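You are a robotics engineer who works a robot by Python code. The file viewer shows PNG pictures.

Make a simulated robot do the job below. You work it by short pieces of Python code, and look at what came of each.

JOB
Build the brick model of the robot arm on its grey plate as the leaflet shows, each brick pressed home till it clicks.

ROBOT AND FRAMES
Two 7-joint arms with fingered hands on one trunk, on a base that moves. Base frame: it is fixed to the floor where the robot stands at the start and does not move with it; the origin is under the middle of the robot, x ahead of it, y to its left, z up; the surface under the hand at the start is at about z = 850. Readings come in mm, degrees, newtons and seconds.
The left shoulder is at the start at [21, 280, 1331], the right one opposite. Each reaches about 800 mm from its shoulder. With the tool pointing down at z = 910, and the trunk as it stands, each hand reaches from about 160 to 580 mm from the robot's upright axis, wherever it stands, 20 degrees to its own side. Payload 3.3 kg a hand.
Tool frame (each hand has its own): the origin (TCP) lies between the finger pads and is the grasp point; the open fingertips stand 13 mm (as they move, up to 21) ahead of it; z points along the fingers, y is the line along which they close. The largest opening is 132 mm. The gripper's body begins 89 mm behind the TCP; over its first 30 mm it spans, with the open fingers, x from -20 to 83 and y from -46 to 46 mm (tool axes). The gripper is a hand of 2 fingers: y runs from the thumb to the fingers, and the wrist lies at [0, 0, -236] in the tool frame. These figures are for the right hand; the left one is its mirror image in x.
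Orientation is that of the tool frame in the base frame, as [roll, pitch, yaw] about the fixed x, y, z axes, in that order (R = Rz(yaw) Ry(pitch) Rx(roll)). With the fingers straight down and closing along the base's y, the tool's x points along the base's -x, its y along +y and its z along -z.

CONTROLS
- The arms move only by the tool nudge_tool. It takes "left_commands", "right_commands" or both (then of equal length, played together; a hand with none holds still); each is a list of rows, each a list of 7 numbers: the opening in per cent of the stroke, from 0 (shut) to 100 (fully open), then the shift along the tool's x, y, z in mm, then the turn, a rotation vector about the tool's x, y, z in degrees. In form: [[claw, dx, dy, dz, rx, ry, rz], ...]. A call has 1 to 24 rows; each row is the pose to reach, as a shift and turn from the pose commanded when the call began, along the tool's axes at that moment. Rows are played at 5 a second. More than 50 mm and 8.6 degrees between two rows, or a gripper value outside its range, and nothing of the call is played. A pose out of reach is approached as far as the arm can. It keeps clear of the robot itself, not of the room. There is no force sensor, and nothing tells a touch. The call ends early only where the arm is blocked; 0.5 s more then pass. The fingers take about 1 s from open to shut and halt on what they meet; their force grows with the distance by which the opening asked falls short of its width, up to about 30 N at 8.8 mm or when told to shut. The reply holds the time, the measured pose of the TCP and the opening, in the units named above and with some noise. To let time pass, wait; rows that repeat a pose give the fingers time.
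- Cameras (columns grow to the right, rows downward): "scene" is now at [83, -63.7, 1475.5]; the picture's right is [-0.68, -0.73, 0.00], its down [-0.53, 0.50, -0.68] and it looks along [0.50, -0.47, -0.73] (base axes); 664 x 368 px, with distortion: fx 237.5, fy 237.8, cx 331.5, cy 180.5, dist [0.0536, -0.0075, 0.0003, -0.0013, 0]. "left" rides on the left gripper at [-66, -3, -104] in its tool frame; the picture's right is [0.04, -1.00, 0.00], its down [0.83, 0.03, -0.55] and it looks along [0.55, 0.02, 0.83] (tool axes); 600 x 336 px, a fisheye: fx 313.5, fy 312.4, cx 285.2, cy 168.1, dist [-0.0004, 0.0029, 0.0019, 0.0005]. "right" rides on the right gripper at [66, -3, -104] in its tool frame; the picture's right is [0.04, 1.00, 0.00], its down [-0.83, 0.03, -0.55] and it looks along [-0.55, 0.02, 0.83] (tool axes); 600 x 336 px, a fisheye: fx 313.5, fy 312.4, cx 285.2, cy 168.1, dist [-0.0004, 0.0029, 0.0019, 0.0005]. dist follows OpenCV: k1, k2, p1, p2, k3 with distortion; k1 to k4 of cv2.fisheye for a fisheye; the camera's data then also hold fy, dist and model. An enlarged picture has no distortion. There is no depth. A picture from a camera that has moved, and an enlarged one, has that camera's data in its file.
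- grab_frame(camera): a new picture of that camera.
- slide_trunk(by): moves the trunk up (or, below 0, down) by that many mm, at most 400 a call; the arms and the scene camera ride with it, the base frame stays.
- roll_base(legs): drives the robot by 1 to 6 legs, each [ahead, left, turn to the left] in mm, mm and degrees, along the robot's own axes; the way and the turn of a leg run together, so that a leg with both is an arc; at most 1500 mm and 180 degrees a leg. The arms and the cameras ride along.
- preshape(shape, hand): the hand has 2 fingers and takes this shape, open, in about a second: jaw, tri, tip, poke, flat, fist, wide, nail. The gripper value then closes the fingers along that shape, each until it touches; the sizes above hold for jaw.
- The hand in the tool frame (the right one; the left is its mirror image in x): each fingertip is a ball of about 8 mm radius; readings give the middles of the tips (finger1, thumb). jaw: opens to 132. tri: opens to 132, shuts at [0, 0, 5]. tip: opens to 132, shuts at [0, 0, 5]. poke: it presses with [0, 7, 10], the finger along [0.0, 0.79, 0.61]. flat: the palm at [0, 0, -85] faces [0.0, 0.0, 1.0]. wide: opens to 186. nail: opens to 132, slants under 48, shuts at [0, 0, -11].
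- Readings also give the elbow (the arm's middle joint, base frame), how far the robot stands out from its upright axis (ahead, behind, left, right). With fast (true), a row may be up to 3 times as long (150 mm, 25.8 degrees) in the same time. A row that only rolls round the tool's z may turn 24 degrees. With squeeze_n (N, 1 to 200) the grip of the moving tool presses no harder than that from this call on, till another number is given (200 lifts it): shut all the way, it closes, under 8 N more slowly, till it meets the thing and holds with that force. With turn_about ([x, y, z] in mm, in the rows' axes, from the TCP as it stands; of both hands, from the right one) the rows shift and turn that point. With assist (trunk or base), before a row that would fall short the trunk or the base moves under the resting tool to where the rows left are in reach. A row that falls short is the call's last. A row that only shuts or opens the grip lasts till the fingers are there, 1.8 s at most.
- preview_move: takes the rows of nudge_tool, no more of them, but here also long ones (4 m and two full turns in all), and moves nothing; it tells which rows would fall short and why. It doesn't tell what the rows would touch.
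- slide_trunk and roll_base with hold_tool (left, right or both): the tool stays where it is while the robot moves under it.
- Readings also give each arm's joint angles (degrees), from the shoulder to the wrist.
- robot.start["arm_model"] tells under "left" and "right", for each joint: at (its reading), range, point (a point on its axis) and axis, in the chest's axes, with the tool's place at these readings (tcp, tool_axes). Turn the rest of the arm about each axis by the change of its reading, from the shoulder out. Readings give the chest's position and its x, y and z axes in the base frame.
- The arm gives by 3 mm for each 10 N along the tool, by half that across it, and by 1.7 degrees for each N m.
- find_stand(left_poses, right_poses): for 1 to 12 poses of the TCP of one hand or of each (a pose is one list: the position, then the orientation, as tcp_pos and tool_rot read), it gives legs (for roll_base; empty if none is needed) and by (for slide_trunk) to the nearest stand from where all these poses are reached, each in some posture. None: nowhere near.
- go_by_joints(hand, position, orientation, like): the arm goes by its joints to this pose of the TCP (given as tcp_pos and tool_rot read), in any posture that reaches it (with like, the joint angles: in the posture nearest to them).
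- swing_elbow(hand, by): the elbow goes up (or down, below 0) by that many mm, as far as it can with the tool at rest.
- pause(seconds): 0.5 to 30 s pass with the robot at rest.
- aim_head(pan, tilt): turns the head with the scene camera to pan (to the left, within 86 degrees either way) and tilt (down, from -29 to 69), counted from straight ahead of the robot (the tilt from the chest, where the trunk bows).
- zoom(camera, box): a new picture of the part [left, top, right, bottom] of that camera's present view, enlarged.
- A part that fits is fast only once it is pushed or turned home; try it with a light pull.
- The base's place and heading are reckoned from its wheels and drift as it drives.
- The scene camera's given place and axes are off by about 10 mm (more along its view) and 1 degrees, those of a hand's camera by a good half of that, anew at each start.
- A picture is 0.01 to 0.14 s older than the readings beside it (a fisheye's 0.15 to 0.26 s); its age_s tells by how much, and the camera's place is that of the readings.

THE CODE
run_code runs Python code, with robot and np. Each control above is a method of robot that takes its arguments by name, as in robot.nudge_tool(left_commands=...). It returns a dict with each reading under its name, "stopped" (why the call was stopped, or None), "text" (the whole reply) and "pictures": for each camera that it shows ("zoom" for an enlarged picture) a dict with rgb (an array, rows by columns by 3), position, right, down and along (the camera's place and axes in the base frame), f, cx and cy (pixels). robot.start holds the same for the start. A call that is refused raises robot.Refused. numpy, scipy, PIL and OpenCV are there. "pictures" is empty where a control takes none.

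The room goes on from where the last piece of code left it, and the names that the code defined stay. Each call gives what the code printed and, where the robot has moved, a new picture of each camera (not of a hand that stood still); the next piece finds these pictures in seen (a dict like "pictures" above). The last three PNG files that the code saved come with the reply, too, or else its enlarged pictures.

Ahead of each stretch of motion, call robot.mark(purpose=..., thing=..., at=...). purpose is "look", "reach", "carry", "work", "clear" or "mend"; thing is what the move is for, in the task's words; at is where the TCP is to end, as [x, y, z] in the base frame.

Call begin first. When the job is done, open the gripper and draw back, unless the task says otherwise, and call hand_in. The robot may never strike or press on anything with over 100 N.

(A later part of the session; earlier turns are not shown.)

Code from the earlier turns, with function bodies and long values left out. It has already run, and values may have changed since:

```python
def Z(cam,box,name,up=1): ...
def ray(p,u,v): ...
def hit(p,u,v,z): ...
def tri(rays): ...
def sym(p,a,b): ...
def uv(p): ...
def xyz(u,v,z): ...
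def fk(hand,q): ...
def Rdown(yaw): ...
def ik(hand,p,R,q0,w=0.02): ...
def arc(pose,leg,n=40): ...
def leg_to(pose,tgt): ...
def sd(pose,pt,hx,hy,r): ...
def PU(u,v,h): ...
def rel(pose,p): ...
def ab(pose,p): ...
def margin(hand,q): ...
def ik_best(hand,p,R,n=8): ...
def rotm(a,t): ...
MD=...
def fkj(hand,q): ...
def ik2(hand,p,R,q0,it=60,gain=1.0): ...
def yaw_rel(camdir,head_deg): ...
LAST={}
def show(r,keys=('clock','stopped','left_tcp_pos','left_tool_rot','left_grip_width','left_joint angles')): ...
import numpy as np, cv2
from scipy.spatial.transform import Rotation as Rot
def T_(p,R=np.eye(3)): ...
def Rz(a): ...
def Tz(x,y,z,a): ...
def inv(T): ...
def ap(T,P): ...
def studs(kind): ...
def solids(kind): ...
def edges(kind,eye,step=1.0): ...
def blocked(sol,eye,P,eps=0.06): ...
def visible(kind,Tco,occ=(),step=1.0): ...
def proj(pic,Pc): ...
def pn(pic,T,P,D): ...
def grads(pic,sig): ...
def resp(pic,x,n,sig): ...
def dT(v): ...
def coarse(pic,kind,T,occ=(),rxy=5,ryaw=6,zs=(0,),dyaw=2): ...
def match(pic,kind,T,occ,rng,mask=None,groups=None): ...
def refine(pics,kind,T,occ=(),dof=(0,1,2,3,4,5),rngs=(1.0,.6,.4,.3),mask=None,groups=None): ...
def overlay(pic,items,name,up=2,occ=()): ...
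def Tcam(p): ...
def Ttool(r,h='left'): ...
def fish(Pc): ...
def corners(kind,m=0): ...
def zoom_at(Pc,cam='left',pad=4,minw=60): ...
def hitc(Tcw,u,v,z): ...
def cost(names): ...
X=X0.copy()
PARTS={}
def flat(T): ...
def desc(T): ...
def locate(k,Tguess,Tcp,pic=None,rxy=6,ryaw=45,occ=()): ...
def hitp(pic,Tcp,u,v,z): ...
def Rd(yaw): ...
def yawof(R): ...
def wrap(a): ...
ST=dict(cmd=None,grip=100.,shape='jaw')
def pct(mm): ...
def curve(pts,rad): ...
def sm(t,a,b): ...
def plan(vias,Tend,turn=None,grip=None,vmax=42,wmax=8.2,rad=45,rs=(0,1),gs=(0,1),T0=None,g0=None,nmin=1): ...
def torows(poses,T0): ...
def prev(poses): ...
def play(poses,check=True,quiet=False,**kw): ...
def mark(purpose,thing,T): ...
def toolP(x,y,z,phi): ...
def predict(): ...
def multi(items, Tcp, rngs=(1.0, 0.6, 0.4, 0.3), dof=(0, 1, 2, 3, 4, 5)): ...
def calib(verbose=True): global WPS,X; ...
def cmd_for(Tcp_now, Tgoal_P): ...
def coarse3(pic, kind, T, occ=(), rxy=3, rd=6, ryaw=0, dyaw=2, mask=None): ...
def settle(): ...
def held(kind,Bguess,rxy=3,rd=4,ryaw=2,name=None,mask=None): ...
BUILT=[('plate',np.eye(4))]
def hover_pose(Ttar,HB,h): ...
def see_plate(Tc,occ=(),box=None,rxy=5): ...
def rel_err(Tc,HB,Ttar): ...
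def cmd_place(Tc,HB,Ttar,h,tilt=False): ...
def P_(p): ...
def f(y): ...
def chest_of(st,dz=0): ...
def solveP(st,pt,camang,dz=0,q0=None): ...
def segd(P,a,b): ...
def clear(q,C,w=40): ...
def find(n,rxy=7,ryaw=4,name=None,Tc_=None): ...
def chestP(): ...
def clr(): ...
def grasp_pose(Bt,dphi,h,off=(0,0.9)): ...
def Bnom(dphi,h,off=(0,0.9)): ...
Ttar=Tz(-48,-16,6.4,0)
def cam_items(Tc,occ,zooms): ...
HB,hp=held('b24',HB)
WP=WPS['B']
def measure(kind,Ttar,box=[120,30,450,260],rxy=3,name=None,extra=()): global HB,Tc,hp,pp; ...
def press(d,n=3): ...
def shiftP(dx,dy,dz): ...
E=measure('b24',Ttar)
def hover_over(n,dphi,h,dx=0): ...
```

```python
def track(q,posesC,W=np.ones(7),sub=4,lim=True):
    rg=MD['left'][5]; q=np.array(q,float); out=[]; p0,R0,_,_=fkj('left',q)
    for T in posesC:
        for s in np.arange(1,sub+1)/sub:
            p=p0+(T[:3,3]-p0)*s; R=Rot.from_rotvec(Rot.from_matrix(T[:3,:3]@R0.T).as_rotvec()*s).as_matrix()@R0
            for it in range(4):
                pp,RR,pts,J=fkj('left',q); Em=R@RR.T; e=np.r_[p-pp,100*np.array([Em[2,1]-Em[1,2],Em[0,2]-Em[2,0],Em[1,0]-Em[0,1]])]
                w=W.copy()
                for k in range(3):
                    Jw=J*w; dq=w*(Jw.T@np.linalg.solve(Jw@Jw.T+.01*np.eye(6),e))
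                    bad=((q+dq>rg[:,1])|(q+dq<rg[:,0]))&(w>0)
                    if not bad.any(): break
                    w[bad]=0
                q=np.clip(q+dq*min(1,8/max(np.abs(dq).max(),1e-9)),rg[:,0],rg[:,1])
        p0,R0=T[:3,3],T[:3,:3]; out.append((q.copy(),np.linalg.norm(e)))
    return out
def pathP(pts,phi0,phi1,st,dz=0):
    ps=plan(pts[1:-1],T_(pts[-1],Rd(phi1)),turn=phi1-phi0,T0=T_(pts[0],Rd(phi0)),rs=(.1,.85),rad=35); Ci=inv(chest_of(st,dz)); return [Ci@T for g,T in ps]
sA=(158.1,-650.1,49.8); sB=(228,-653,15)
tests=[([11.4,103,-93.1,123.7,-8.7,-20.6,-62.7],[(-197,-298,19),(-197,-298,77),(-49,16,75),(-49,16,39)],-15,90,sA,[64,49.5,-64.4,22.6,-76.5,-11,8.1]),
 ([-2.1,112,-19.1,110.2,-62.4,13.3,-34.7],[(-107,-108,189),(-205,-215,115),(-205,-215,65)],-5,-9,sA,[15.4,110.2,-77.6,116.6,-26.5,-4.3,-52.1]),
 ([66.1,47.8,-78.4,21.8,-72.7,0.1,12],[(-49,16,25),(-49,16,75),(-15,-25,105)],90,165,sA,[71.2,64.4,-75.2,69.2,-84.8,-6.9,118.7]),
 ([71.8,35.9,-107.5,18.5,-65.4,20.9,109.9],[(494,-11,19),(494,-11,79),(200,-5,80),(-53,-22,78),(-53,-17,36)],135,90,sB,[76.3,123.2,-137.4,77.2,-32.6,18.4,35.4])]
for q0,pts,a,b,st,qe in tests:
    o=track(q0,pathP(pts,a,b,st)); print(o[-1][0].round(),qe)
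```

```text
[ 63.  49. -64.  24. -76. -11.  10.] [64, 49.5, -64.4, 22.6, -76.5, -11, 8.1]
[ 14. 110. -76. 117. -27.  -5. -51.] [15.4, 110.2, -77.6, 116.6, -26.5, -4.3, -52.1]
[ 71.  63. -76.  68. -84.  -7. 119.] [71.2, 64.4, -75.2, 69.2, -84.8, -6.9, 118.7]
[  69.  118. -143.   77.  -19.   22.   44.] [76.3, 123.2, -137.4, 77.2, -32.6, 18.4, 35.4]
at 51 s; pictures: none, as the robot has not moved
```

```python
def swing(q,deg):
    q=np.array(q,float); p,R,_,_=fkj('left',q); nprev=None
    for i in range(int(abs(deg))):
        pp,RR,pts,J=fkj('left',q); n=np.linalg.svd(J)[2][-1]
        n=n*np.sign(n[4]*np.sign(deg)) if nprev is None else n*np.sign(n@nprev)
        nprev=n; q=q+n; q=track(q,[T_(p,R)],sub=1)[-1][0]
    return q
# (part, pick phi, target xyz, place phi)
def yw(n): return yawof(PARTS[n][1][:3,:3])
SEQ=[('s1',yw('s1')-180,(-64,0,25.6),0),('s2',yw('s2'),(-32,0,25.6),0),('r2',yw('r2')+90,(-48,0,44.8),90),('o22',yw('o22')+90,(-48,0,64),90),('o23',yw('o23'),(-40,0,83.2),0),
 ('kp',yw('kp'),(-32,0,102.4),0),('br1',yw('br1')+90,(48,0,6.4),180),('br2',yw('br2')+90,(48,0,25.6),180),('white',yw('white')+90,(48,0,44.8),180),('blue',yw('blue')+180,(40,0,64),180),
 ('r1',yw('r1')+180,(48,0,70.4),180),('oA',yw('oA')+180,(48,0,89.6),180),('o28',yw('o28'),(0,0,108.8),0),('s3',yw('s3')-180,(-48,0,128),0),('oB',yw('oB'),(-16,0,128),0),('s4',yw('s4'),(16,0,128),0),('one',0,(56,-8,128),0),('tile',yw('tile'),(-16,0,147.2),0)]
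def simseq(st,q,seq,pos,phi,dz=0,verbose=True,top=30):
    rg=MD['left'][5]; res=[]
    for n,pphi,tg,tphi in seq:
        thin=PARTS[n][0] in('p22','p23','tile'); b=np.r_[PARTS[n][1][:2,3],13 if thin else 19]; t=np.array(tg,float)+[0,0,13 if thin else 19]
        for a,c,f0,f1,lab in ((pos,b,phi,pphi,'pick'),(b,t,pphi,tphi,'place')):
            za=max(a[2]+40,75); zc=max(c[2]+40,75); vs=[np.r_[a[:2],za]]
            if max(a[0],c[0])>150 and False: vs.append(np.array([150,0,max(za,zc)]))
            vs.append(np.r_[c[:2],zc]); o=track(q,pathP([a]+vs+[c],f0,f1,st,dz),sub=2); q=o[-1][0]; em=max(e for _,e in o)
            res.append((n,lab,em))
            if verbose: print(n,lab,q.round().astype(int).tolist(),'err %.0f'%em if em>1 else '',clear(q,chest_of(st,dz)))
        pos=t;phi=tphi
    return res,q
qn=np.array(LAST['left_joint angles']); pos=np.array([-48,-16,25.])
for st,dz in [((228,-653,15),0),((205,-657,27),0),((225,-657,30),20),((205,-657,27),40)]:
    q=track(qn,[inv(chest_of(tuple(np.array(sB)+(np.array(st)-sB)*s),dz*s))@T_(pos,Rd(90)) for s in np.linspace(0,1,6)])[-1][0]
    for sw in (0,40,80,-30):
        q2=swing(q,sw); res,_=simseq(st,q2,SEQ,pos,90,dz,False); print(st,dz,sw,q2.round(),[(n,l,int(e)) for n,l,e in res if e>2])
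```

```text
le', 'pick', 34), ('tile', 'place', 30)]
(228, -653, 15) 0 80 [  71.  116. -147.   75.  -17.   22.   46.] [('s1', 'pick', 52), ('s1', 'place', 44), ('s2', 'pick', 35), ('s2', 'place', 28), ('o22', 'pick', 31), ('o22', 'place', 26), ('kp', 'pick', 95), ('kp', 'place', 87), ('br2', 'pick', 66), ('br2', 'place', 62), ('white', 'pick', 35), ('white', 'place', 33), ('blue', 'pick', 111), ('blue', 'place', 106), ('s4', 'pick', 12), ('s4', 'place', 10), ('tile', 'pick', 34), ('tile', 'place', 30)]
(228, -653, 15) 0 -30 [  93.  128. -134.   69.  -50.   11.   22.] [('s1', 'pick', 44), ('s1', 'place', 37), ('s2', 'pick', 35), ('s2', 'place', 14), ('o22', 'pick', 31), ('o22', 'place', 26), ('kp', 'pick', 95), ('kp', 'place', 87), ('br2', 'pick', 66), ('br2', 'place', 62), ('white', 'pick', 35), ('white', 'place', 32), ('blue', 'pick', 111), ('blue', 'place', 106), ('s4', 'pick', 12), ('s4', 'place', 10), ('tile', 'pick', 34), ('tile', 'place', 30)]
(205, -657, 27) 0 0 [  79.  104. -129.   77.  -41.   12.   41.] [('s1', 'pick', 27), ('s1', 'place', 26), ('r2', 'pick', 2), ('r2', 'place', 58), ('o22', 'pick', 222), ('o22', 'place', 168), ('o23', 'pick', 53), ('o23', 'place', 101), ('kp', 'pick', 220), ('kp', 'place', 218), ('br1', 'pick', 122), ('br1', 'place', 137), ('br2', 'pick', 40), ('br2', 'place', 38), ('white', 'pick', 36), ('white', 'place', 35), ('blue', 'pick', 48), ('blue', 'place', 46), ('r1', 'pick', 57), ('r1', 'place', 44), ('oA', 'pick', 29), ('oA', 'place', 16), ('oB', 'pick', 34), ('oB', 'place', 23), ('one', 'pick', 65), ('one', 'place', 53), ('tile', 'pick', 24)]
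(205, -657, 27) 0 40 [  48.  100. -111.   80.  -29.   16.   50.] [('s1', 'pick', 28), ('s1', 'place', 26), ('r2', 'pick', 2), ('r2', 'place', 58), ('o22', 'pick', 222), ('o22', 'place', 168), ('o23', 'pick', 53), ('o23', 'place', 101), ('kp', 'pick', 220), ('kp', 'place', 218), ('br1', 'pick', 122), ('br1', 'place', 137), ('br2', 'pick', 40), ('br2', 'place', 38), ('white', 'pick', 35), ('white', 'place', 35), ('blue', 'pick', 48), ('blue', 'place', 46), ('r1', 'pick', 57), ('r1', 'place', 44), ('oA', 'pick', 29), ('oA', 'place', 16), ('oB', 'pick', 33), ('oB', 'place', 23), ('one', 'pick', 63), ('one', 'place', 53), ('tile', 'pick', 25)]
(205, -657, 27) 0 80 [ 17. 100. -89.  81. -18.  18.  57.] [('s1', 'pick', 28), ('s1', 'place', 26), ('r2', 'pick', 2), ('r2', 'place', 58), ('o22', 'pick', 222), ('o22', 'place', 168), ('o23', 'pick', 53), ('o23', 'place', 101), ('kp', 'pick', 220), ('kp', 'place', 218), ('br1', 'pick', 122), ('br1', 'place', 137), ('br2', 'pick', 40), ('br2', 'place', 38), ('white', 'pick', 35), ('white', 'place', 35), ('blue', 'pick', 48), ('blue', 'place', 46), ('r1', 'pick', 57), ('r1', 'place', 44), ('oA', 'pick', 29), ('oA', 'place', 17), ('oB', 'pick', 35), ('oB', 'place', 25), ('one', 'pick', 64), ('one', 'place', 53), ('tile', 'pick', 32), ('tile', 'place', 17)]
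(205, -657, 27) 0 -30 [ 102.  109. -137.   74.  -54.    5.   32.] [('s1', 'pick', 26), ('s1', 'place', 26), ('r2', 'pick', 2), ('r2', 'place', 58), ('o22', 'pick', 222), ('o22', 'place', 168), ('o23', 'pick', 53), ('o23', 'place', 101), ('kp', 'pick', 220), ('kp', 'place', 218), ('br1', 'pick', 122), ('br1', 'place', 137), ('br2', 'pick', 40), ('br2', 'place', 38), ('white', 'pick', 35), ('white', 'place', 35), ('blue', 'pick', 48), ('blue', 'place', 46), ('r1', 'pick', 57), ('r1', 'place', 44), ('oA', 'pick', 29), ('oA', 'place', 16), ('oB', 'pick', 35), ('oB', 'place', 24), ('one', 'pick', 64), ('one', 'place', 53), ('tile', 'pick', 32), ('tile', 'place', 16)]
(225, -657, 30) 20 0 [  86.   97. -142.   72.  -35.   15.   43.] [('s1', 'pick', 11), ('s1', 'place', 10), ('r2', 'place', 48), ('o22', 'pick', 131), ('o22', 'place', 132), ('o23', 'pick', 36), ('o23', 'place', 41), ('kp', 'pick', 389), ('kp', 'place', 385), ('br1', 'pick', 172), ('br1', 'place', 124), ('br2', 'pick', 183), ('br2', 'place', 172), ('white', 'pick', 99), ('white', 'place', 122), ('blue', 'pick', 189), ('blue', 'place', 185), ('r1', 'pick', 48), ('r1', 'place', 61), ('oA', 'pick', 60), ('oA', 'place', 61), ('o28', 'pick', 89), ('o28', 'place', 73), ('s3', 'pick', 128), ('s3', 'place', 130), ('oB', 'pick', 47), ('oB', 'place', 52), ('s4', 'pick', 48), ('s4', 'place', 43), ('one', 'pick', 82), ('one', 'place', 68), ('tile', 'pick', 12), ('tile', 'place', 52)]
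(225, -657, 30) 20 40 [  55.   95. -119.   73.  -28.   18.   48.] [('s1', 'pick', 11), ('s1', 'place', 10), ('r2', 'place', 49), ('o22', 'pick', 131), ('o22', 'place', 132), ('o23', 'pick', 36), ('o23', 'place', 41), ('kp', 'pick', 389), ('kp', 'place', 385), ('br1', 'pick', 172), ('br1', 'place', 124), ('br2', 'pick', 183), ('br2', 'place', 172), ('white', 'pick', 99), ('white', 'place', 141), ('blue', 'pick', 245), ('blue', 'place', 244), ('r1', 'pick', 48), ('r1', 'place', 50), ('oA', 'pick', 59), ('oA', 'place', 61), ('o28', 'pick', 82), ('o28', 'place', 70), ('s3', 'pick', 128), ('s3', 'place', 128), ('oB', 'pick', 46), ('oB', 'place', 50), ('s4', 'pick', 46), ('s4', 'place', 43), ('one', 'pick', 82), ('one', 'place', 68), ('tile', 'pick', 12), ('tile', 'place', 52)]
(225, -657, 30) 20 80 [ 25.  94. -93.  74. -23.  19.  52.] [('s1', 'pick', 12), ('s1', 'place', 10), ('r2', 'pick', 7), ('r2', 'place', 49), ('o22', 'pick', 132), ('o22', 'place', 132), ('o23', 'pick', 36), ('o23', 'place', 41), ('kp', 'pick', 215), ('kp', 'place', 215), ('br1', 'pick', 111), ('br1', 'place', 111), ('br2', 'pick', 348), ('br2', 'place', 292), ('white', 'pick', 278), ('white', 'place', 233), ('blue', 'pick', 130), ('blue', 'place', 131), ('r1', 'pick', 48), ('r1', 'place', 50), ('oA', 'pick', 59), ('oA', 'place', 61), ('o28', 'pick', 82), ('o28', 'place', 70), ('s3', 'pick', 128), ('s3', 'place', 128), ('oB', 'pick', 46), ('oB', 'place', 50), ('s4', 'pick', 46), ('s4', 'place', 43), ('one', 'pick', 82), ('one', 'place', 68), ('tile', 'pick', 12), ('tile', 'place', 52)]
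(225, -657, 30) 20 -30 [  94.   98. -147.   71.  -38.   14.   41.] [('s1', 'pick', 10), ('s1', 'place', 10), ('r2', 'place', 48), ('o22', 'pick', 131), ('o22', 'place', 132), ('o23', 'pick', 36), ('o23', 'place', 41), ('kp', 'pick', 213), ('kp', 'place', 213), ('br1', 'pick', 111), ('br1', 'place', 111), ('br2', 'pick', 329), ('br2', 'place', 284), ('white', 'pick', 99), ('white', 'place', 147), ('blue', 'pick', 326), ('blue', 'place', 319), ('r1', 'pick', 57), ('r1', 'place', 50), ('oA', 'pick', 59), ('oA', 'place', 61), ('o28', 'pick', 83), ('o28', 'place', 71), ('s3', 'pick', 128), ('s3', 'place', 128), ('oB', 'pick', 46), ('oB', 'place', 50), ('s4', 'pick', 46), ('s4', 'place', 43), ('one', 'pick', 82), ('one', 'place', 68), ('tile', 'pick', 12), ('tile', 'place', 52)]
(205, -657, 27) 40 0 [  77.   94. -147.   73.  -22.   17.   53.] [('r2', 'place', 5), ('kp', 'pick', 16), ('kp', 'place', 14), ('r1', 'pick', 101), ('r1', 'place', 89), ('oA', 'pick', 55), ('oA', 'place', 44), ('oB', 'pick', 65), ('oB', 'place', 51), ('one', 'pick', 92), ('one', 'place', 79), ('tile', 'pick', 4)]
(205, -657, 27) 40 40 [  47.   92. -121.   73.  -17.   18.   56.] [('r2', 'place', 6), ('kp', 'pick', 16), ('kp', 'place', 14), ('r1', 'pick', 102), ('r1', 'place', 85), ('oA', 'pick', 63), ('oA', 'place', 50), ('oB', 'pick', 64), ('oB', 'place', 52), ('one', 'pick', 93), ('one', 'place', 80), ('tile', 'pick', 4)]
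(205, -657, 27) 40 80 [ 18.  92. -94.  73. -15.  18.  58.] [('r2', 'pick', 4), ('r2', 'place', 6), ('kp', 'pick', 16), ('kp', 'place', 13), ('r1', 'pick', 102), ('r1', 'place', 89), ('oA', 'pick', 60), ('oA', 'place', 47), ('oB', 'pick', 64), ('oB', 'place', 52), ('one', 'pick', 93), ('one', 'place', 81), ('tile', 'pick', 4)]
(205, -657, 27) 40 -30 [  78.   94. -147.   73.  -22.   17.   53.] [('r2', 'place', 5), ('kp', 'pick', 16), ('kp', 'place', 14), ('r1', 'pick', 101), ('r1', 'place', 89), ('oA', 'pick', 55), ('oA', 'place', 44), ('oB', 'pick', 64), ('oB', 'place', 52), ('one', 'pick', 93), ('one', 'place', 81), ('tile', 'pick', 4)]
at 51 s; pictures: none, as the robot has not moved
```

```python
def postures(st,pt,phi,dz=0,step=3):
    # whole self-motion (ignoring limits) of the elbow-up family for this pose
    C=inv(chest_of(st,dz)); T=C@T_(pt,Rd(phi)); rg=MD['left'][5]; sv=rg.copy()
    q,e,mm=solveP(st,pt,phi+180,dz); out=[]
    if e>1.5: return out
    rg[:,0]-=200; rg[:,1]+=200
    try:
        for sg in (1,-1):
            qq=q.copy(); npv=None; lst=[]
            for i in range(70):
                n=np.linalg.svd(fkj('left',qq)[3])[2][-1]; n=n*sg*np.sign(n[0]+1e-9) if npv is None else n*np.sign(n@npv); npv=n
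                qq=track(qq+n*step,[T],sub=1)[-1][0]; lst.append(qq.copy())
                if abs(qq[4])>88: break
            out=out+lst if sg==1 else lst[::-1]+[q]+out
    finally: rg[:]=sv
    return out
def mg(q): rg=MD['left'][5]; return np.minimum(q-rg[:,0],rg[:,1]-q)[:6].min()
qb=[-9,92,-116,75,36,15,83.]
for st in (sB,(222,-655,20)):
  print(st)
  for q0 in ([-9,92,-116,75,36,15,83.],[15,95,-120,75,15,18,70.]):
    q0=track(q0,[inv(chest_of(st))@T_((-48,0,45),Rd(90))],sub=6)[-1][0]; print(' start',q0.round())
    for n,pphi,tg,tphi in SEQ:
        if n in('r1','oA','oB','one','r2'): continue
        res,q=simseq(st,q0,[(n,pphi,tg,tphi)],np.array([-48,0,45.]),90,0,False); print('   ',n,[int(e) for _,_,e in res],q.round().astype(int).tolist())
```

```text
(228, -653, 15)
 start [ -10.   94. -119.   70.   41.   19.   89.]
    s1 [4, 8] [-60, 90, -78, 64, 50, 17, 5]
    s2 [0, 0] [-18, 97, -107, 74, 37, 19, -3]
    o22 [0, 0] [-11, 101, -119, 76, 42, 21, 87]
    o23 [0, 0] [-22, 104, -112, 79, 46, 20, -2]
    kp [7, 19] [-60, 104, -91, 78, 64, 13, 8]
    br1 [0, 0] [-3, 101, -95, 85, 7, 17, 166]
    br2 [0, 0] [-20, 105, -85, 87, 16, 17, 171]
    white [0, 0] [-8, 108, -93, 90, 11, 18, 168]
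    blue [0, 0] [-19, 110, -90, 91, 20, 18, 171]
    o28 [0, 0] [-26, 113, -102, 89, 40, 21, -4]
    s3 [0, 0] [-17, 109, -120, 81, 50, 24, -2]
    s4 [1, 59] [-58, 72, -39, 4, 80, 83, 49]
    tile [35, 35] [-61, 110, -99, 83, 72, 12, 10]
 start [  13.   96. -136.   72.   35.   22.   84.]
    s1 [5, 8] [-55, 90, -82, 64, 50, 17, 5]
    s2 [0, 0] [0, 98, -120, 75, 32, 21, -7]
    o22 [0, 0] [1, 103, -125, 77, 36, 23, 82]
    o23 [0, 0] [-24, 104, -110, 79, 47, 20, -1]
    kp [10, 19] [-60, 104, -91, 78, 63, 13, 8]
    br1 [0, 0] [18, 102, -108, 85, 0, 17, 161]
    br2 [0, 0] [-15, 105, -88, 87, 14, 17, 170]
    white [0, 0] [-4, 109, -95, 90, 8, 18, 166]
    blue [0, 0] [-19, 110, -90, 91, 20, 18, 171]
    o28 [0, 0] [-12, 115, -106, 91, 28, 24, -10]
    s3 [0, 0] [-2, 114, -122, 84, 36, 28, -11]
    s4 [1, 59] [-57, 72, -39, 4, 80, 84, 49]
    tile [32, 59] [-41, 79, -49, 2, -72, 96, -95]
(222, -655, 20)
 start [  -5.  101. -101.   77.   17.   24.   75.]
    s1 [18, 18] [-20, 99, -96, 73, 28, 23, -9]
    s2 [0, 0] [-16, 102, -90, 79, 17, 22, -13]
    o22 [0, 0] [-7, 108, -101, 82, 18, 25, 75]
    o23 [0, 0] [-22, 111, -94, 85, 28, 24, -9]
    kp [23, 32] [1, 115, -99, 88, 7, 27, -21]
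    br1 [0, 0] [3, 101, -82, 85, -12, 16, 158]
    br2 [0, 0] [1, 105, -80, 88, -11, 17, 159]
    white [0, 0] [-2, 108, -79, 91, -9, 18, 161]
    blue [0, 0] [-29, 113, -71, 92, 12, 19, 171]
    o28 [0, 0] [-25, 119, -87, 92, 24, 24, -8]
    s3 [0, 0] [-15, 117, -101, 87, 29, 28, -11]
    s4 [0, 120] [-42, 82, -137, 9, 83, -6, 56]
    tile [14, 57] [28, 79, -118, 2, -78, 90, -93]
 start [  16.  103. -113.   77.    7.   25.   68.]
    s1 [18, 18] [-19, 99, -96, 73, 28, 24, -9]
    s2 [0, 0] [3, 103, -101, 80, 8, 23, -19]
    o22 [0, 0] [6, 109, -106, 83, 9, 26, 69]
    o23 [0, 0] [-22, 111, -94, 85, 28, 24, -9]
    kp [23, 32] [2, 115, -99, 88, 7, 27, -21]
    br1 [0, 0] [24, 101, -96, 84, -19, 15, 154]
    br2 [0, 0] [7, 105, -84, 88, -14, 17, 158]
    white [0, 0] [-2, 108, -79, 91, -9, 18, 161]
    blue [0, 0] [-25, 113, -73, 92, 9, 19, 170]
    o28 [0, 0] [-9, 119, -90, 93, 9, 25, -16]
    s3 [0, 0] [1, 119, -103, 89, 12, 30, -20]
    s4 [1, 120] [-42, 82, -137, 9, 83, -6, 56]
    tile [29, 22] [64, 124, -94, 87, -65, 16, -54]
at 51 s; pictures: none, as the robot has not moved
```

```python
DZ=45
C=chest_of(sB,DZ)
q0=track(qn,[inv(chest_of(sB))@T_((-48,-16,40),Rd(90))])[-1][0]
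for n,ph in (('s1',yw('s1')-180),('s2',yw('s2')),('s3',yw('s3')-180)):
    pt=np.r_[PARTS[n][1][:2,3],70]; L=[q for q in postures(sB,pt,ph,DZ) if mg(q)>0]
    print(n,[q.round().astype(int).tolist() for q in L[::4]])
    if not L: continue
    qg=max(L,key=lambda q:min(mg(q),25)-abs(q[0])*.1); print(' goal',qg.round())
    for s in np.linspace(0,1,6):
        q=q0+(qg-q0)*s; p,R,_,_=fkj('left',q); print('   ',ap(C,p).round(),round(np.degrees(np.arccos(-R[2,2]))),clear(q,C,76))
```

```text
s1 [[-65, 72, -63, 137, 55, -41, -70], [-58, 73, -72, 137, 58, -41, -70], [-50, 73, -81, 137, 61, -41, -70], [-43, 74, -90, 137, 64, -41, -70], [-35, 73, -99, 137, 67, -42, -70], [-28, 73, -108, 137, 69, -42, -70], [-21, 72, -117, 137, 73, -42, -70], [-14, 71, -126, 137, 76, -42, -70], [-7, 69, -135, 137, 80, -42, -69]]
 goal [ -12.   70. -128.  137.   77.  -42.  -70.]
    [-48. -16.  85.] 0 leaflet cam 167, wall wrist 66
    [19.  3. 70.] 7 leaflet wrist 110, wall f2 55
    [ 88. -58.  38.] 10 leaflet wrist 38, wall f2 101
    [ 120. -163.   23.] 13 leaflet hand -13, wall upper 139
    [ 107. -259.   36.] 12 leaflet f2 -4, wall upper 147
    [  45. -328.   70.] 0 leaflet f2b 47, wall upper 171
s2 [[-64, 86, -69, 127, 50, -28, -87], [-56, 86, -78, 127, 51, -28, -87], [-48, 86, -86, 127, 52, -28, -87], [-39, 86, -95, 127, 52, -28, -87], [-31, 86, -104, 127, 53, -28, -86], [-23, 86, -112, 127, 54, -28, -86], [-15, 86, -121, 127, 55, -29, -86], [-7, 85, -130, 127, 56, -29, -86], [1, 84, -139, 127, 57, -29, -86]]
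 goal [  -7.   85. -130.  127.   56.  -29.  -86.]
    [-48. -16.  85.] 0 leaflet cam 167, wall wrist 66
    [-18.  -1.  81.] 6 leaflet wrist 132, wall f2 59
    [ 18. -37.  61.] 7 leaflet wrist 83, wall f2 79
    [  39. -110.   44.] 5 leaflet wrist 53, wall upper 145
    [  35. -193.   46.] 4 leaflet hand 35, wall upper 140
    [   7. -263.   70.] 0 leaflet f2 47, wall upper 145
s3 [[-64, 102, -62, 120, 39, -19, -37], [-55, 101, -70, 120, 37, -19, -38], [-46, 100, -77, 120, 35, -18, -38], [-37, 100, -84, 121, 33, -18, -39], [-28, 100, -92, 121, 31, -18, -39], [-18, 100, -99, 121, 29, -18, -40], [-9, 100, -107, 121, 27, -18, -41], [0, 101, -114, 121, 25, -17, -41], [9, 102, -121, 121, 22, -17, -42], [18, 103, -128, 121, 19, -17, -43], [28, 105, -134, 121, 15, -17, -44], [37, 108, -139, 121, 10, -16, -45], [46, 112, -143, 121, 4, -16, -47], [54, 116, -145, 121, -2, -16, -49], [61, 121, -145, 121, -10, -16, -51], [68, 127, -144, 121, -18, -17, -54], [74, 132, -143, 121, -26, -17, -56], [80, 137, -140, 120, -35, -18, -59], [86, 142, -137, 120, -43, -20, -61]]
 goal [  -0.  101. -114.  121.   25.  -17.  -41.]
    [-48. -16.  85.] 0 leaflet cam 167, wall wrist 66
    [-32.   0.  95.] 6 leaflet wrist 147, wall hand 63
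    [ -5. -12.  91.] 8 leaflet wrist 112, wall f2 63
    [ 19. -51.  79.] 7 leaflet wrist 74, wall f2 93
    [  34. -111.   70.] 3 leaflet hand 47, wall upper 147
code56:10: RuntimeWarning: invalid value encountered in arccos
  q=q0+(qg-q0)*s; p,R,_,_=fkj('left',q); print('   ',ap(C,p).round(),round(np.degrees(np.arccos(-R[2,2]))),clear(q,C,76))
Traceback (most recent call last):
  File "code56", line 10, in <module>
    q=q0+(qg-q0)*s; p,R,_,_=fkj('left',q); print('   ',ap(C,p).round(),round(np.degrees(np.arccos(-R[2,2]))),clear(q,C,76))
                                                                       ~~~~~^^^^^^^^^^^^^^^^^^^^^^^^^^^^^^^^
ValueError: cannot convert float NaN to integer
at 51 s; pictures: none, as the robot has not moved
```

```python
BUILT.append(('b24',Ttar.copy()))
mark('clear','second black 2x4 brick',shiftP(0,0,62))
r=play([(0,shiftP(0,0,-3)),(pct(76),shiftP(0,0,-3)),(pct(76),shiftP(0,0,14))])
r=robot.slide_trunk(by=45); show(r); ST['cmd']=T_([0,0,45])@ST['cmd']; print(desc(inv(ST['cmd'])@Ttool(r)))
ph=yw('s3')-180; pt=np.array([8,-172,80.]); L=[q for q in postures(sB,pt,ph,DZ) if mg(q)>0]; qg=min(L,key=lambda q:abs(q[0]+5)); print(qg.round())
q0=np.array(LAST['left_joint angles']); C=chestP()
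for s in np.linspace(0,1,6):
    q=q0+(qg-q0)*s; p,R,_,_=fkj('left',q); print('   ',ap(C,p).round(),clear(q,C,76))
```

```text
t 52.3 rows 3 err(tool) [0.83, -1.92, -1.79, 0.2, 0.1, 0.27] w 76.7 tips [[0.4, 47.0, 5.1], [0.0, -46.6, 3.8]] q [75.0, 123.2, -135.8, 78.3, -32.8, 17.9, 35.9]
clock 53.5 | stopped None | tcp_pos [662.7, -486.1, 935.4] | tool_rot [-179.8, 0.0, -23.2] | grip_width 76.7 | joint angles [71.2, 121.2, -138.0, 79.0, -27.0, 19.3, 39.8]
[-0.65, -0.53, -0.79, 0.2, 0.0, 0.27]
[  -6.  101. -117.  118.   33.  -13.  -43.]
    [-54. -14.  85.] leaflet cam 173, wall wrist 65
    [-41.  -3.  93.] leaflet wrist 155, wall hand 66
    [-21. -18.  90.] leaflet wrist 127, wall f2 68
    [ -4. -55.  81.] leaflet wrist 97, wall f2 96
    [   4. -108.   75.] leaflet hand 78, wall upper 138
    [   2. -165.   78.] leaflet hand 67, wall upper 131
at 53 s; pictures: scene, right, left
```

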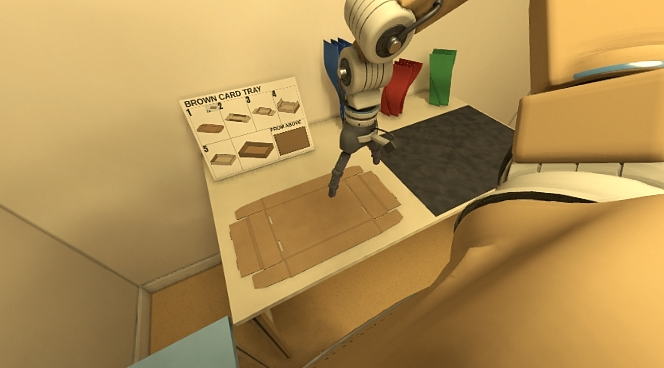

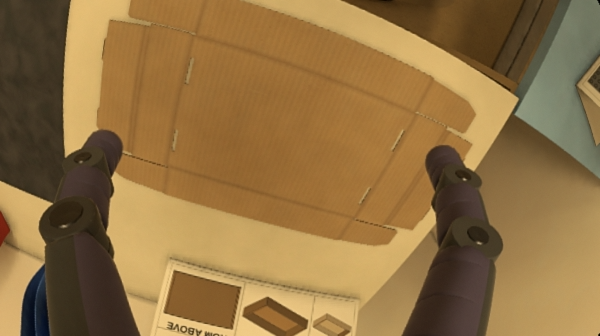

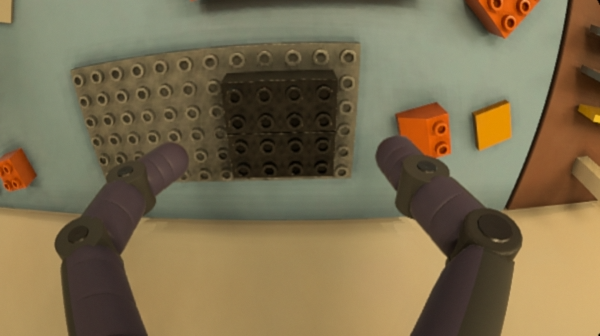

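```python
settle()
WPL=WP.copy()
def predpl(): return inv(Ttool(LAST)@X)@WPL
def see_model(Tc,heldkind=None,box=None,rxy=4,name=None,update=True):
    global WPL
    oc=[(heldkind,inv(X)@HB)] if heldkind else []
    Tc,pic=see_plate(Tc,occ=oc+[(k,Tc@T) for k,T in BUILT[1:]],box=box,rxy=rxy)
    W=Ttool(LAST)@X@Tc; print('plate in table frame',desc(inv(WP)@W))
    if update: WPL=flat(W); WPL[2,3]=WP[2,3]
    if name: overlay(pic,[(k,Tc@T) for k,T in BUILT]+oc,name)
    return Tc,pic
Tc,pp=see_model(predpl(),name='a')
for n in ('s4','tile'): find(n,rxy=4,ryaw=2)
Tq=toolP(8,-172,80,ph)
mark('reach','orange slope brick',hover_over('s3',180,19))
r=robot.go_by_joints(hand='left',position=[float(x) for x in Tq[:3,3]],orientation=[180,0,float(wrap(yawof(Tq[:3,:3])))],like=[float(x) for x in qg]); show(r)
ST['cmd']=Tq.copy(); settle(); clr(); print(desc(inv(ST['cmd'])@Ttool(LAST)))
T,pic=find('s3',name='b'); Bt=X@T; print(desc(Bt))
```

```text
plate {'med': 0.19, 'n': 1845, 'frac': 0.87} f 486.6
plate in table frame [2.21, -0.36, -0.25, 0.05, 0.01, -0.33]
s4 [-141.69, 11.59, -1.26, 0.0, 0.0, 17.42] moved [ 0.8  1.8 -1.3] {'med': 0.29, 'n': 410, 'frac': 0.82}
tile [-203.53, 7.44, -0.96, 0.0, 0.0, 22.37] moved [ 0.4  2.1 -1. ] {'med': 0.21, 'n': 296, 'frac': 1.0}
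clock 56.6 | stopped None | tcp_pos [497.6, -478.2, 929.9] | tool_rot [-180.0, 0.2, -127.1] | grip_width 77.0 | joint angles [-2.3, 101.2, -120.4, 119.4, 33.2, -13.7, -44.8]
leaflet hand 64, wall upper 134 elbow [ 84. -94. 553.]
[1.14, -0.63, 0.62, 0.0, 0.0, 0.22]
s3 [35.71, -176.15, -1.65, 0.0, 0.0, 165.82] moved [-1.1  1.6 -1.6] {'med': 0.52, 'n': 408, 'frac': 0.94}
[26.75, -2.01, 81.03, -180.0, 0.0, -179.76]
at 57 s; pictures: scene, left, a.png, b.png
```

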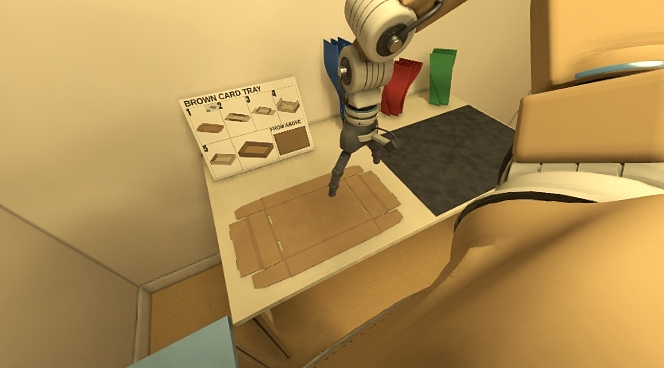

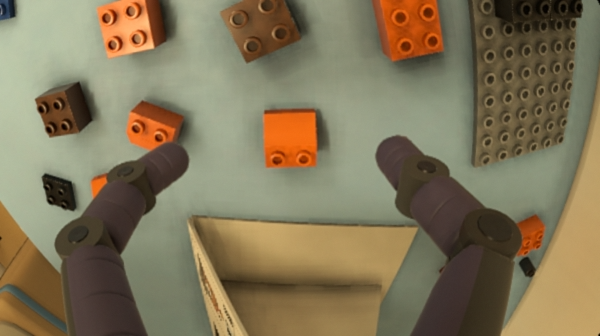

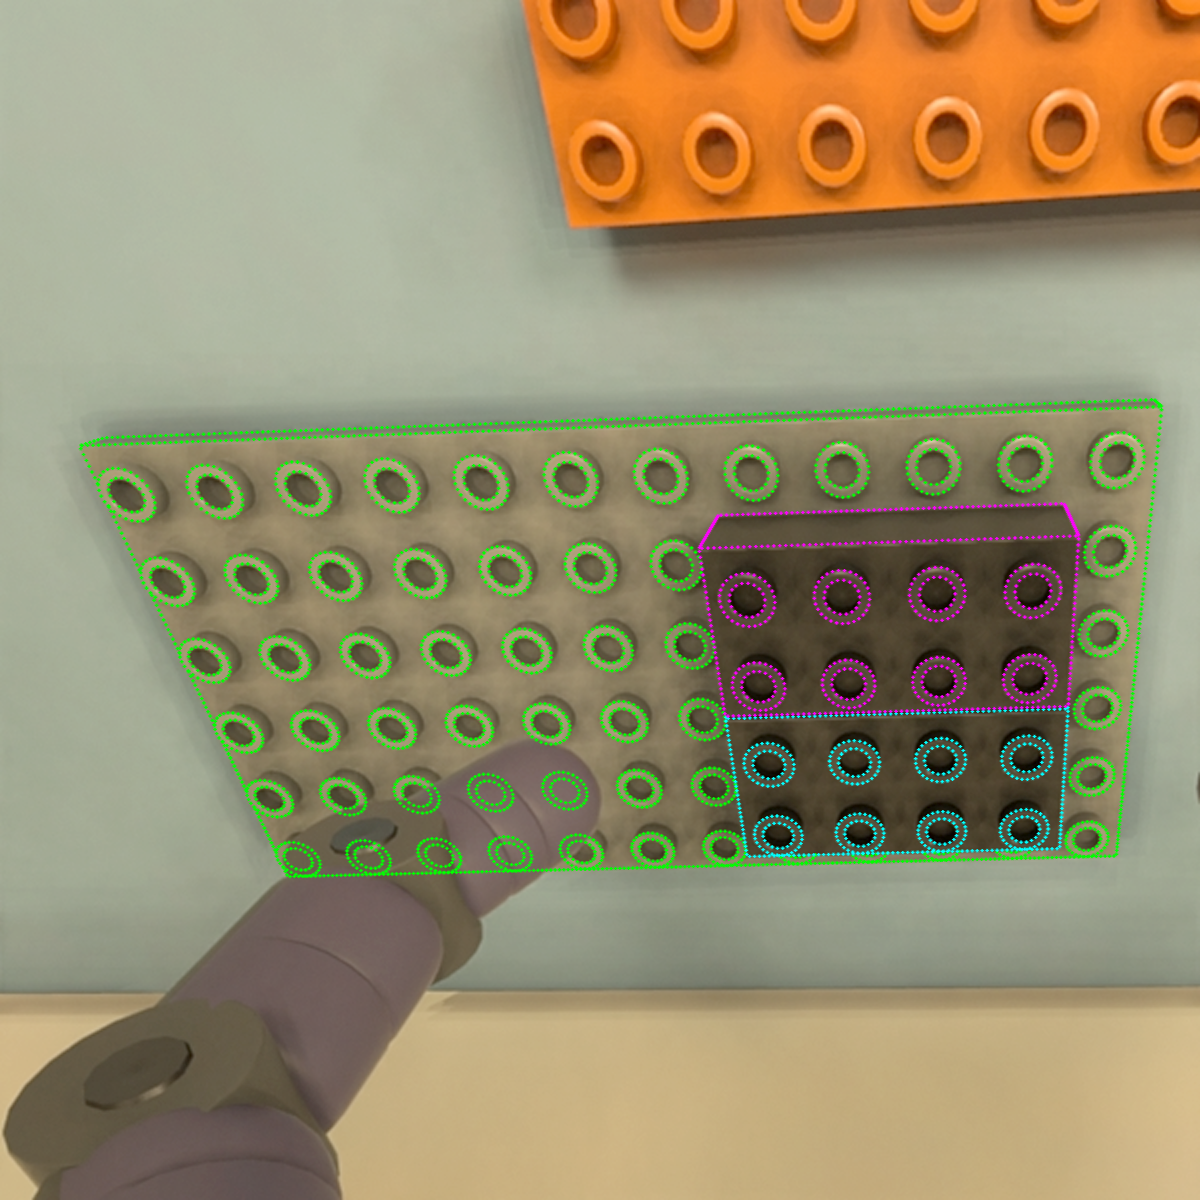

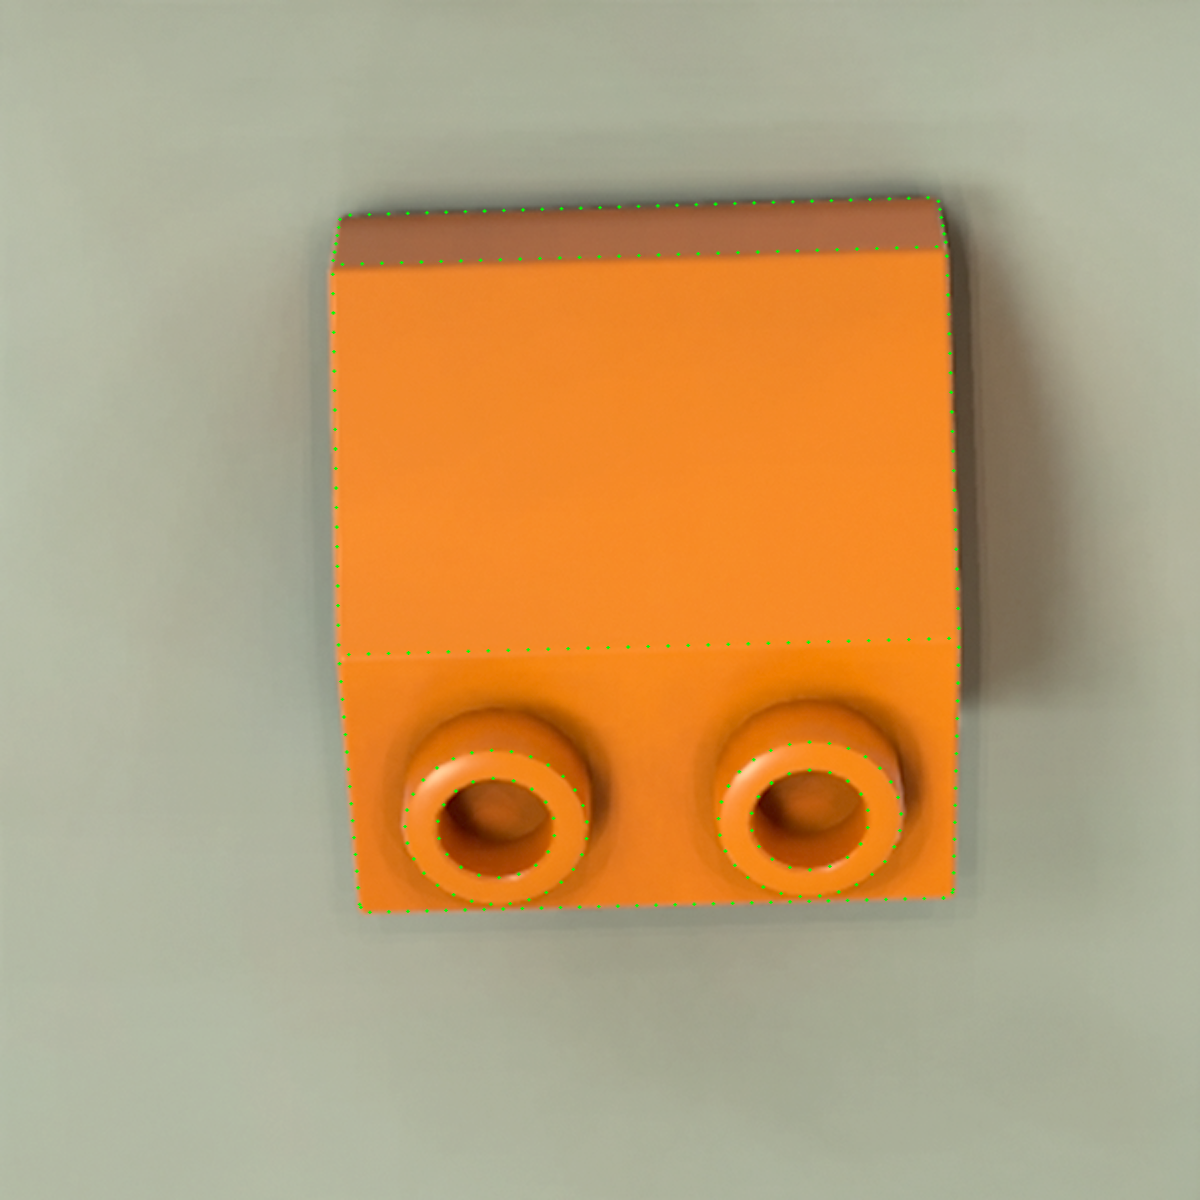

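```python
def close_on(n,Bt0,dphi,h,off,w,name=None,sq=None):
    # hand stands round the part: measure, centre, close
    global HB,hp
    k=PARTS[n][0]; T=inv(X)@Bt0; pic=zoom_at(ap(T,corners(k,6))); T=coarse3(pic,k,T,rxy=4,rd=4.5); T,info=refine(pic,k,T,dof=(0,1,2,5)); Bt=X@T; print('before closing',desc(Bt),info)
    if info['frac']<.6 or np.linalg.norm(Bt[:3,3]-Bt0[:3,3])>6: overlay(pic,[(k,T)],'a'); raise RuntimeError('part not where expected')
    Tg=grasp_pose(Bt,dphi,h,off); kw={} if sq is None else dict(squeeze_n=sq)
    d=np.linalg.norm(Tg[:3,3]-ST['cmd'][:3,3])
    play(([(pct(w-4),Tg)] if d>1.5 else [])+[(0,Tg)],check=False,**kw); settle()
    HB,hp=held(k,Bnom(dphi,h-1,off),name=name); print('width',LAST['left_grip_width'])
off=(-1,.9); Tg=grasp_pose(Bt,180,19.5,off)
r=play(plan([Tg[:3,3]+[0,0,40]],Tg,vmax=26,rad=25,grip=pct(46),gs=(0,.6))); settle(); clr()
close_on('s3',Bnom(180,19.5,off),180,19.5,off,46,name='a')
```

```text
t 58.5 rows 5 err(tool) [0.05, 1.14, -0.11, -0.1, 0.0, -0.02] w 46.3 tips [[-0.1, 30.0, 5.1], [-0.2, -30.3, 4.0]] q [0.8, 91.3, -114.2, 112.5, 25.0, -19.3, -38.6]
leaflet hand 34, wall upper 132 elbow [ 90. -95. 500.]
before closing [-0.98, 0.03, 19.49, 180.0, 0.0, -179.75] {'med': 0.6, 'n': 422, 'frac': 0.99}
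t 59.6 rows 1 err(tool) [-0.4, -0.05, 0.01, -0.1, 0.1, 0.23] w 35.3 tips [[0.7, 25.7, 4.6], [-0.1, -24.9, 3.4]] q [0.9, 91.4, -113.9, 112.3, 24.5, -19.0, -38.8]
held in tool [-0.88, 0.2, 19.03, 179.69, 0.58, 179.82] {'med': 0.51, 'n': 424, 'frac': 1.0}
width 28.4
at 60 s; pictures: scene, left, a.png
```

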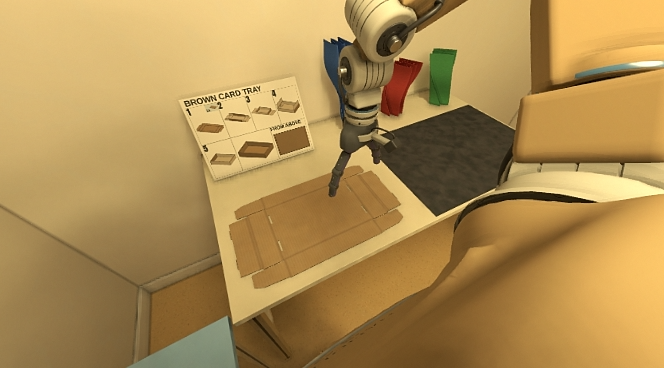

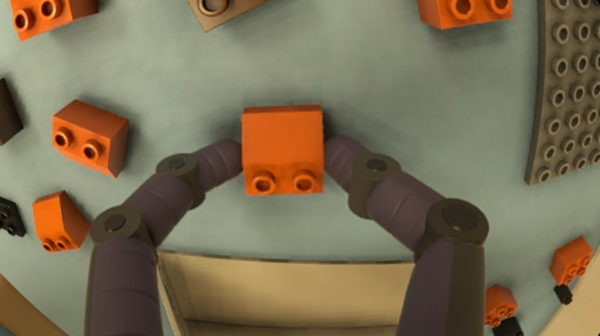

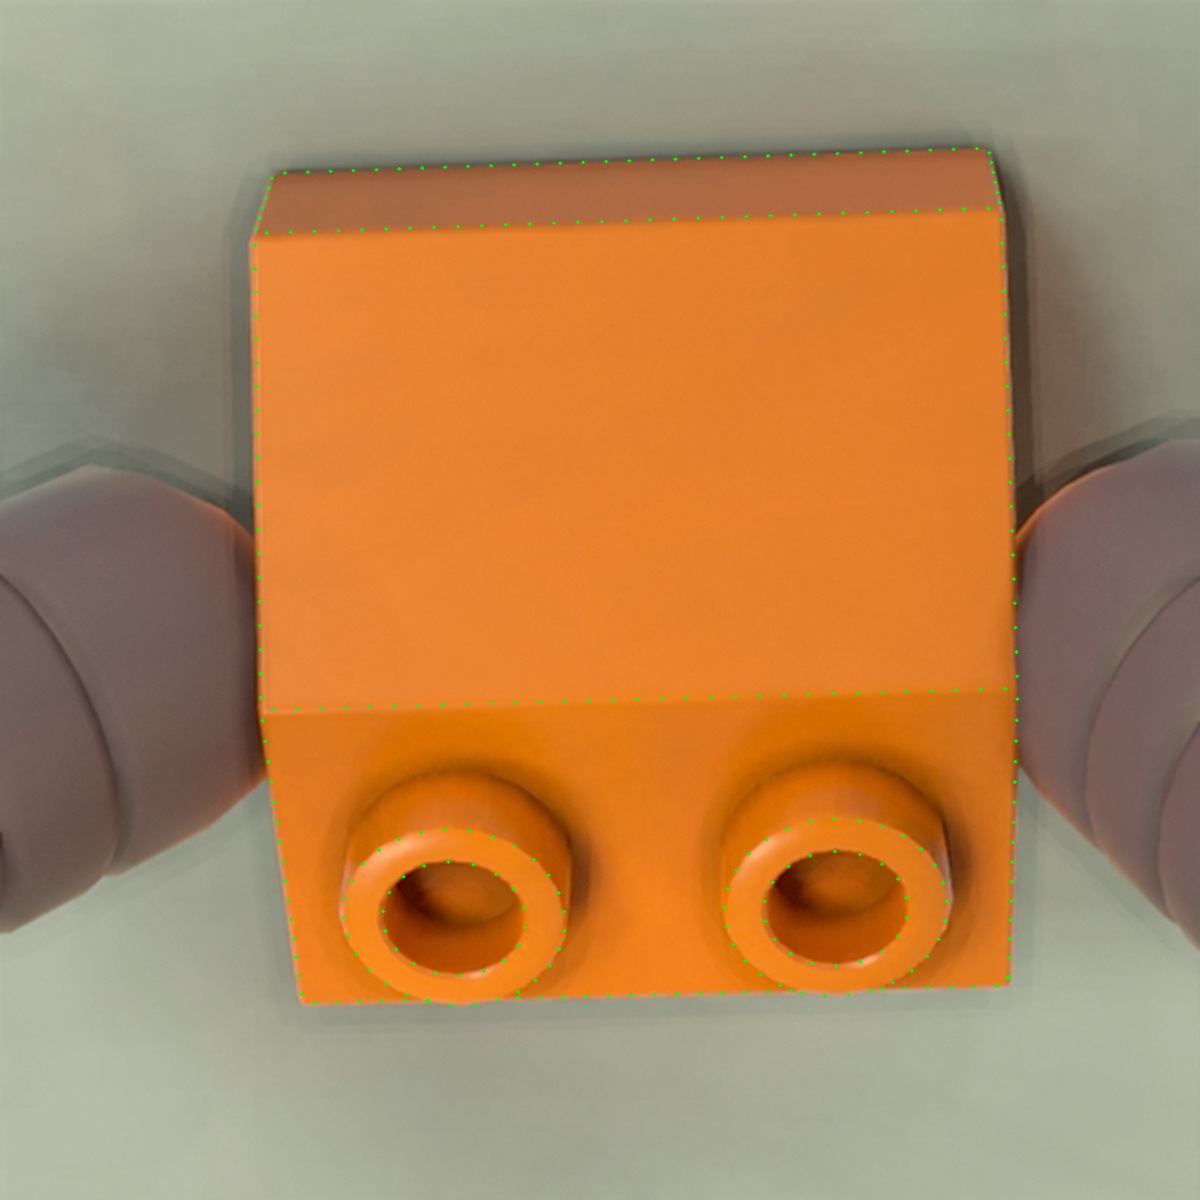

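```python
def hover_pose(Ttar,HB,h):
    G=WPL@T_([0,0,h])@Ttar@inv(HB); return T_((WPL@T_([0,0,h])@Ttar)[:3,3]-Rd(yawof(G[:3,:3]))@HB[:3,3],Rd(yawof(G[:3,:3])))
def measure(kind,Ttar,box=None,rxy=3,name=None,update=True):
    global HB,Tc,pp,hp
    HB,hp=held(kind,HB,rxy=1.5,rd=3,ryaw=0)
    Tc,pp=see_model(predpl(),kind,box=box,rxy=rxy,name=name,update=update)
    E=rel_err(Tc,HB,Ttar); print('>>> brick rel target',desc(E),' cmd-read',desc(inv(ST['cmd'])@Ttool(LAST)))
    return E
def vP(x,y,z): return ap(WP,np.array([x,y,z],float))
def carry(vias,Th,turn=None,rs=(.12,.85),rad=35):
    ps=plan(vias,Th,turn=turn,rs=rs,rad=rad)
    Ci=inv(WP@chestP()); o=track(np.array(LAST['left_joint angles']),[Ci@T for g,T in ps],sub=2)
    print('predicted end q',o[-1][0].round(),'maxerr %.1f'%max(e for _,e in o))
    r=play(ps); r=robot.pause(seconds=0.8); LAST.update({k:v for k,v in r.items() if k!='pictures'}); clr()
def above(T,z): return np.r_[T[:2,3],WP[2,3]+z]
PARTS.pop('s3'); Ttar=Tz(-64,0,25.6,180); Th=hover_pose(Ttar,HB,9)
mark('carry','orange slope brick',hover_pose(Ttar,HB,0))
carry([above(ST['cmd'],72),above(Th,82)],Th)
E=measure('slope',Ttar,name='a',rxy=5)
```

```text
predicted end q [  -1.   86. -133.   62.   46.   16.    3.] maxerr 0.0
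t 62.2 rows 8 err(tool) [-0.35, -0.06, 0.05, 0.0, 0.0, 0.22] w 28.4 tips [[0.6, 20.3, 4.8], [-0.1, -21.3, 3.1]] q [-4.8, 85.5, -131.1, 60.8, 48.1, 15.6, 4.8]
leaflet upper 153, wall f2 36 elbow [ 75. -96. 479.]
held in tool [-1.16, 0.6, 17.6, 179.37, -0.24, -179.83] {'med': 0.58, 'n': 392, 'frac': 0.92}
plate {'med': 0.26, 'n': 1775, 'frac': 0.88} f 654.4
plate in table frame [-0.16, 0.3, 0.46, 0.02, 0.05, -0.33]
>>> brick rel target [-1.47, 0.45, 10.06, -0.81, 0.19, -0.58]  cmd-read [-0.55, -0.51, -0.15, 0.2, -0.1, 0.22]
at 63 s; pictures: scene, left, a.png
```

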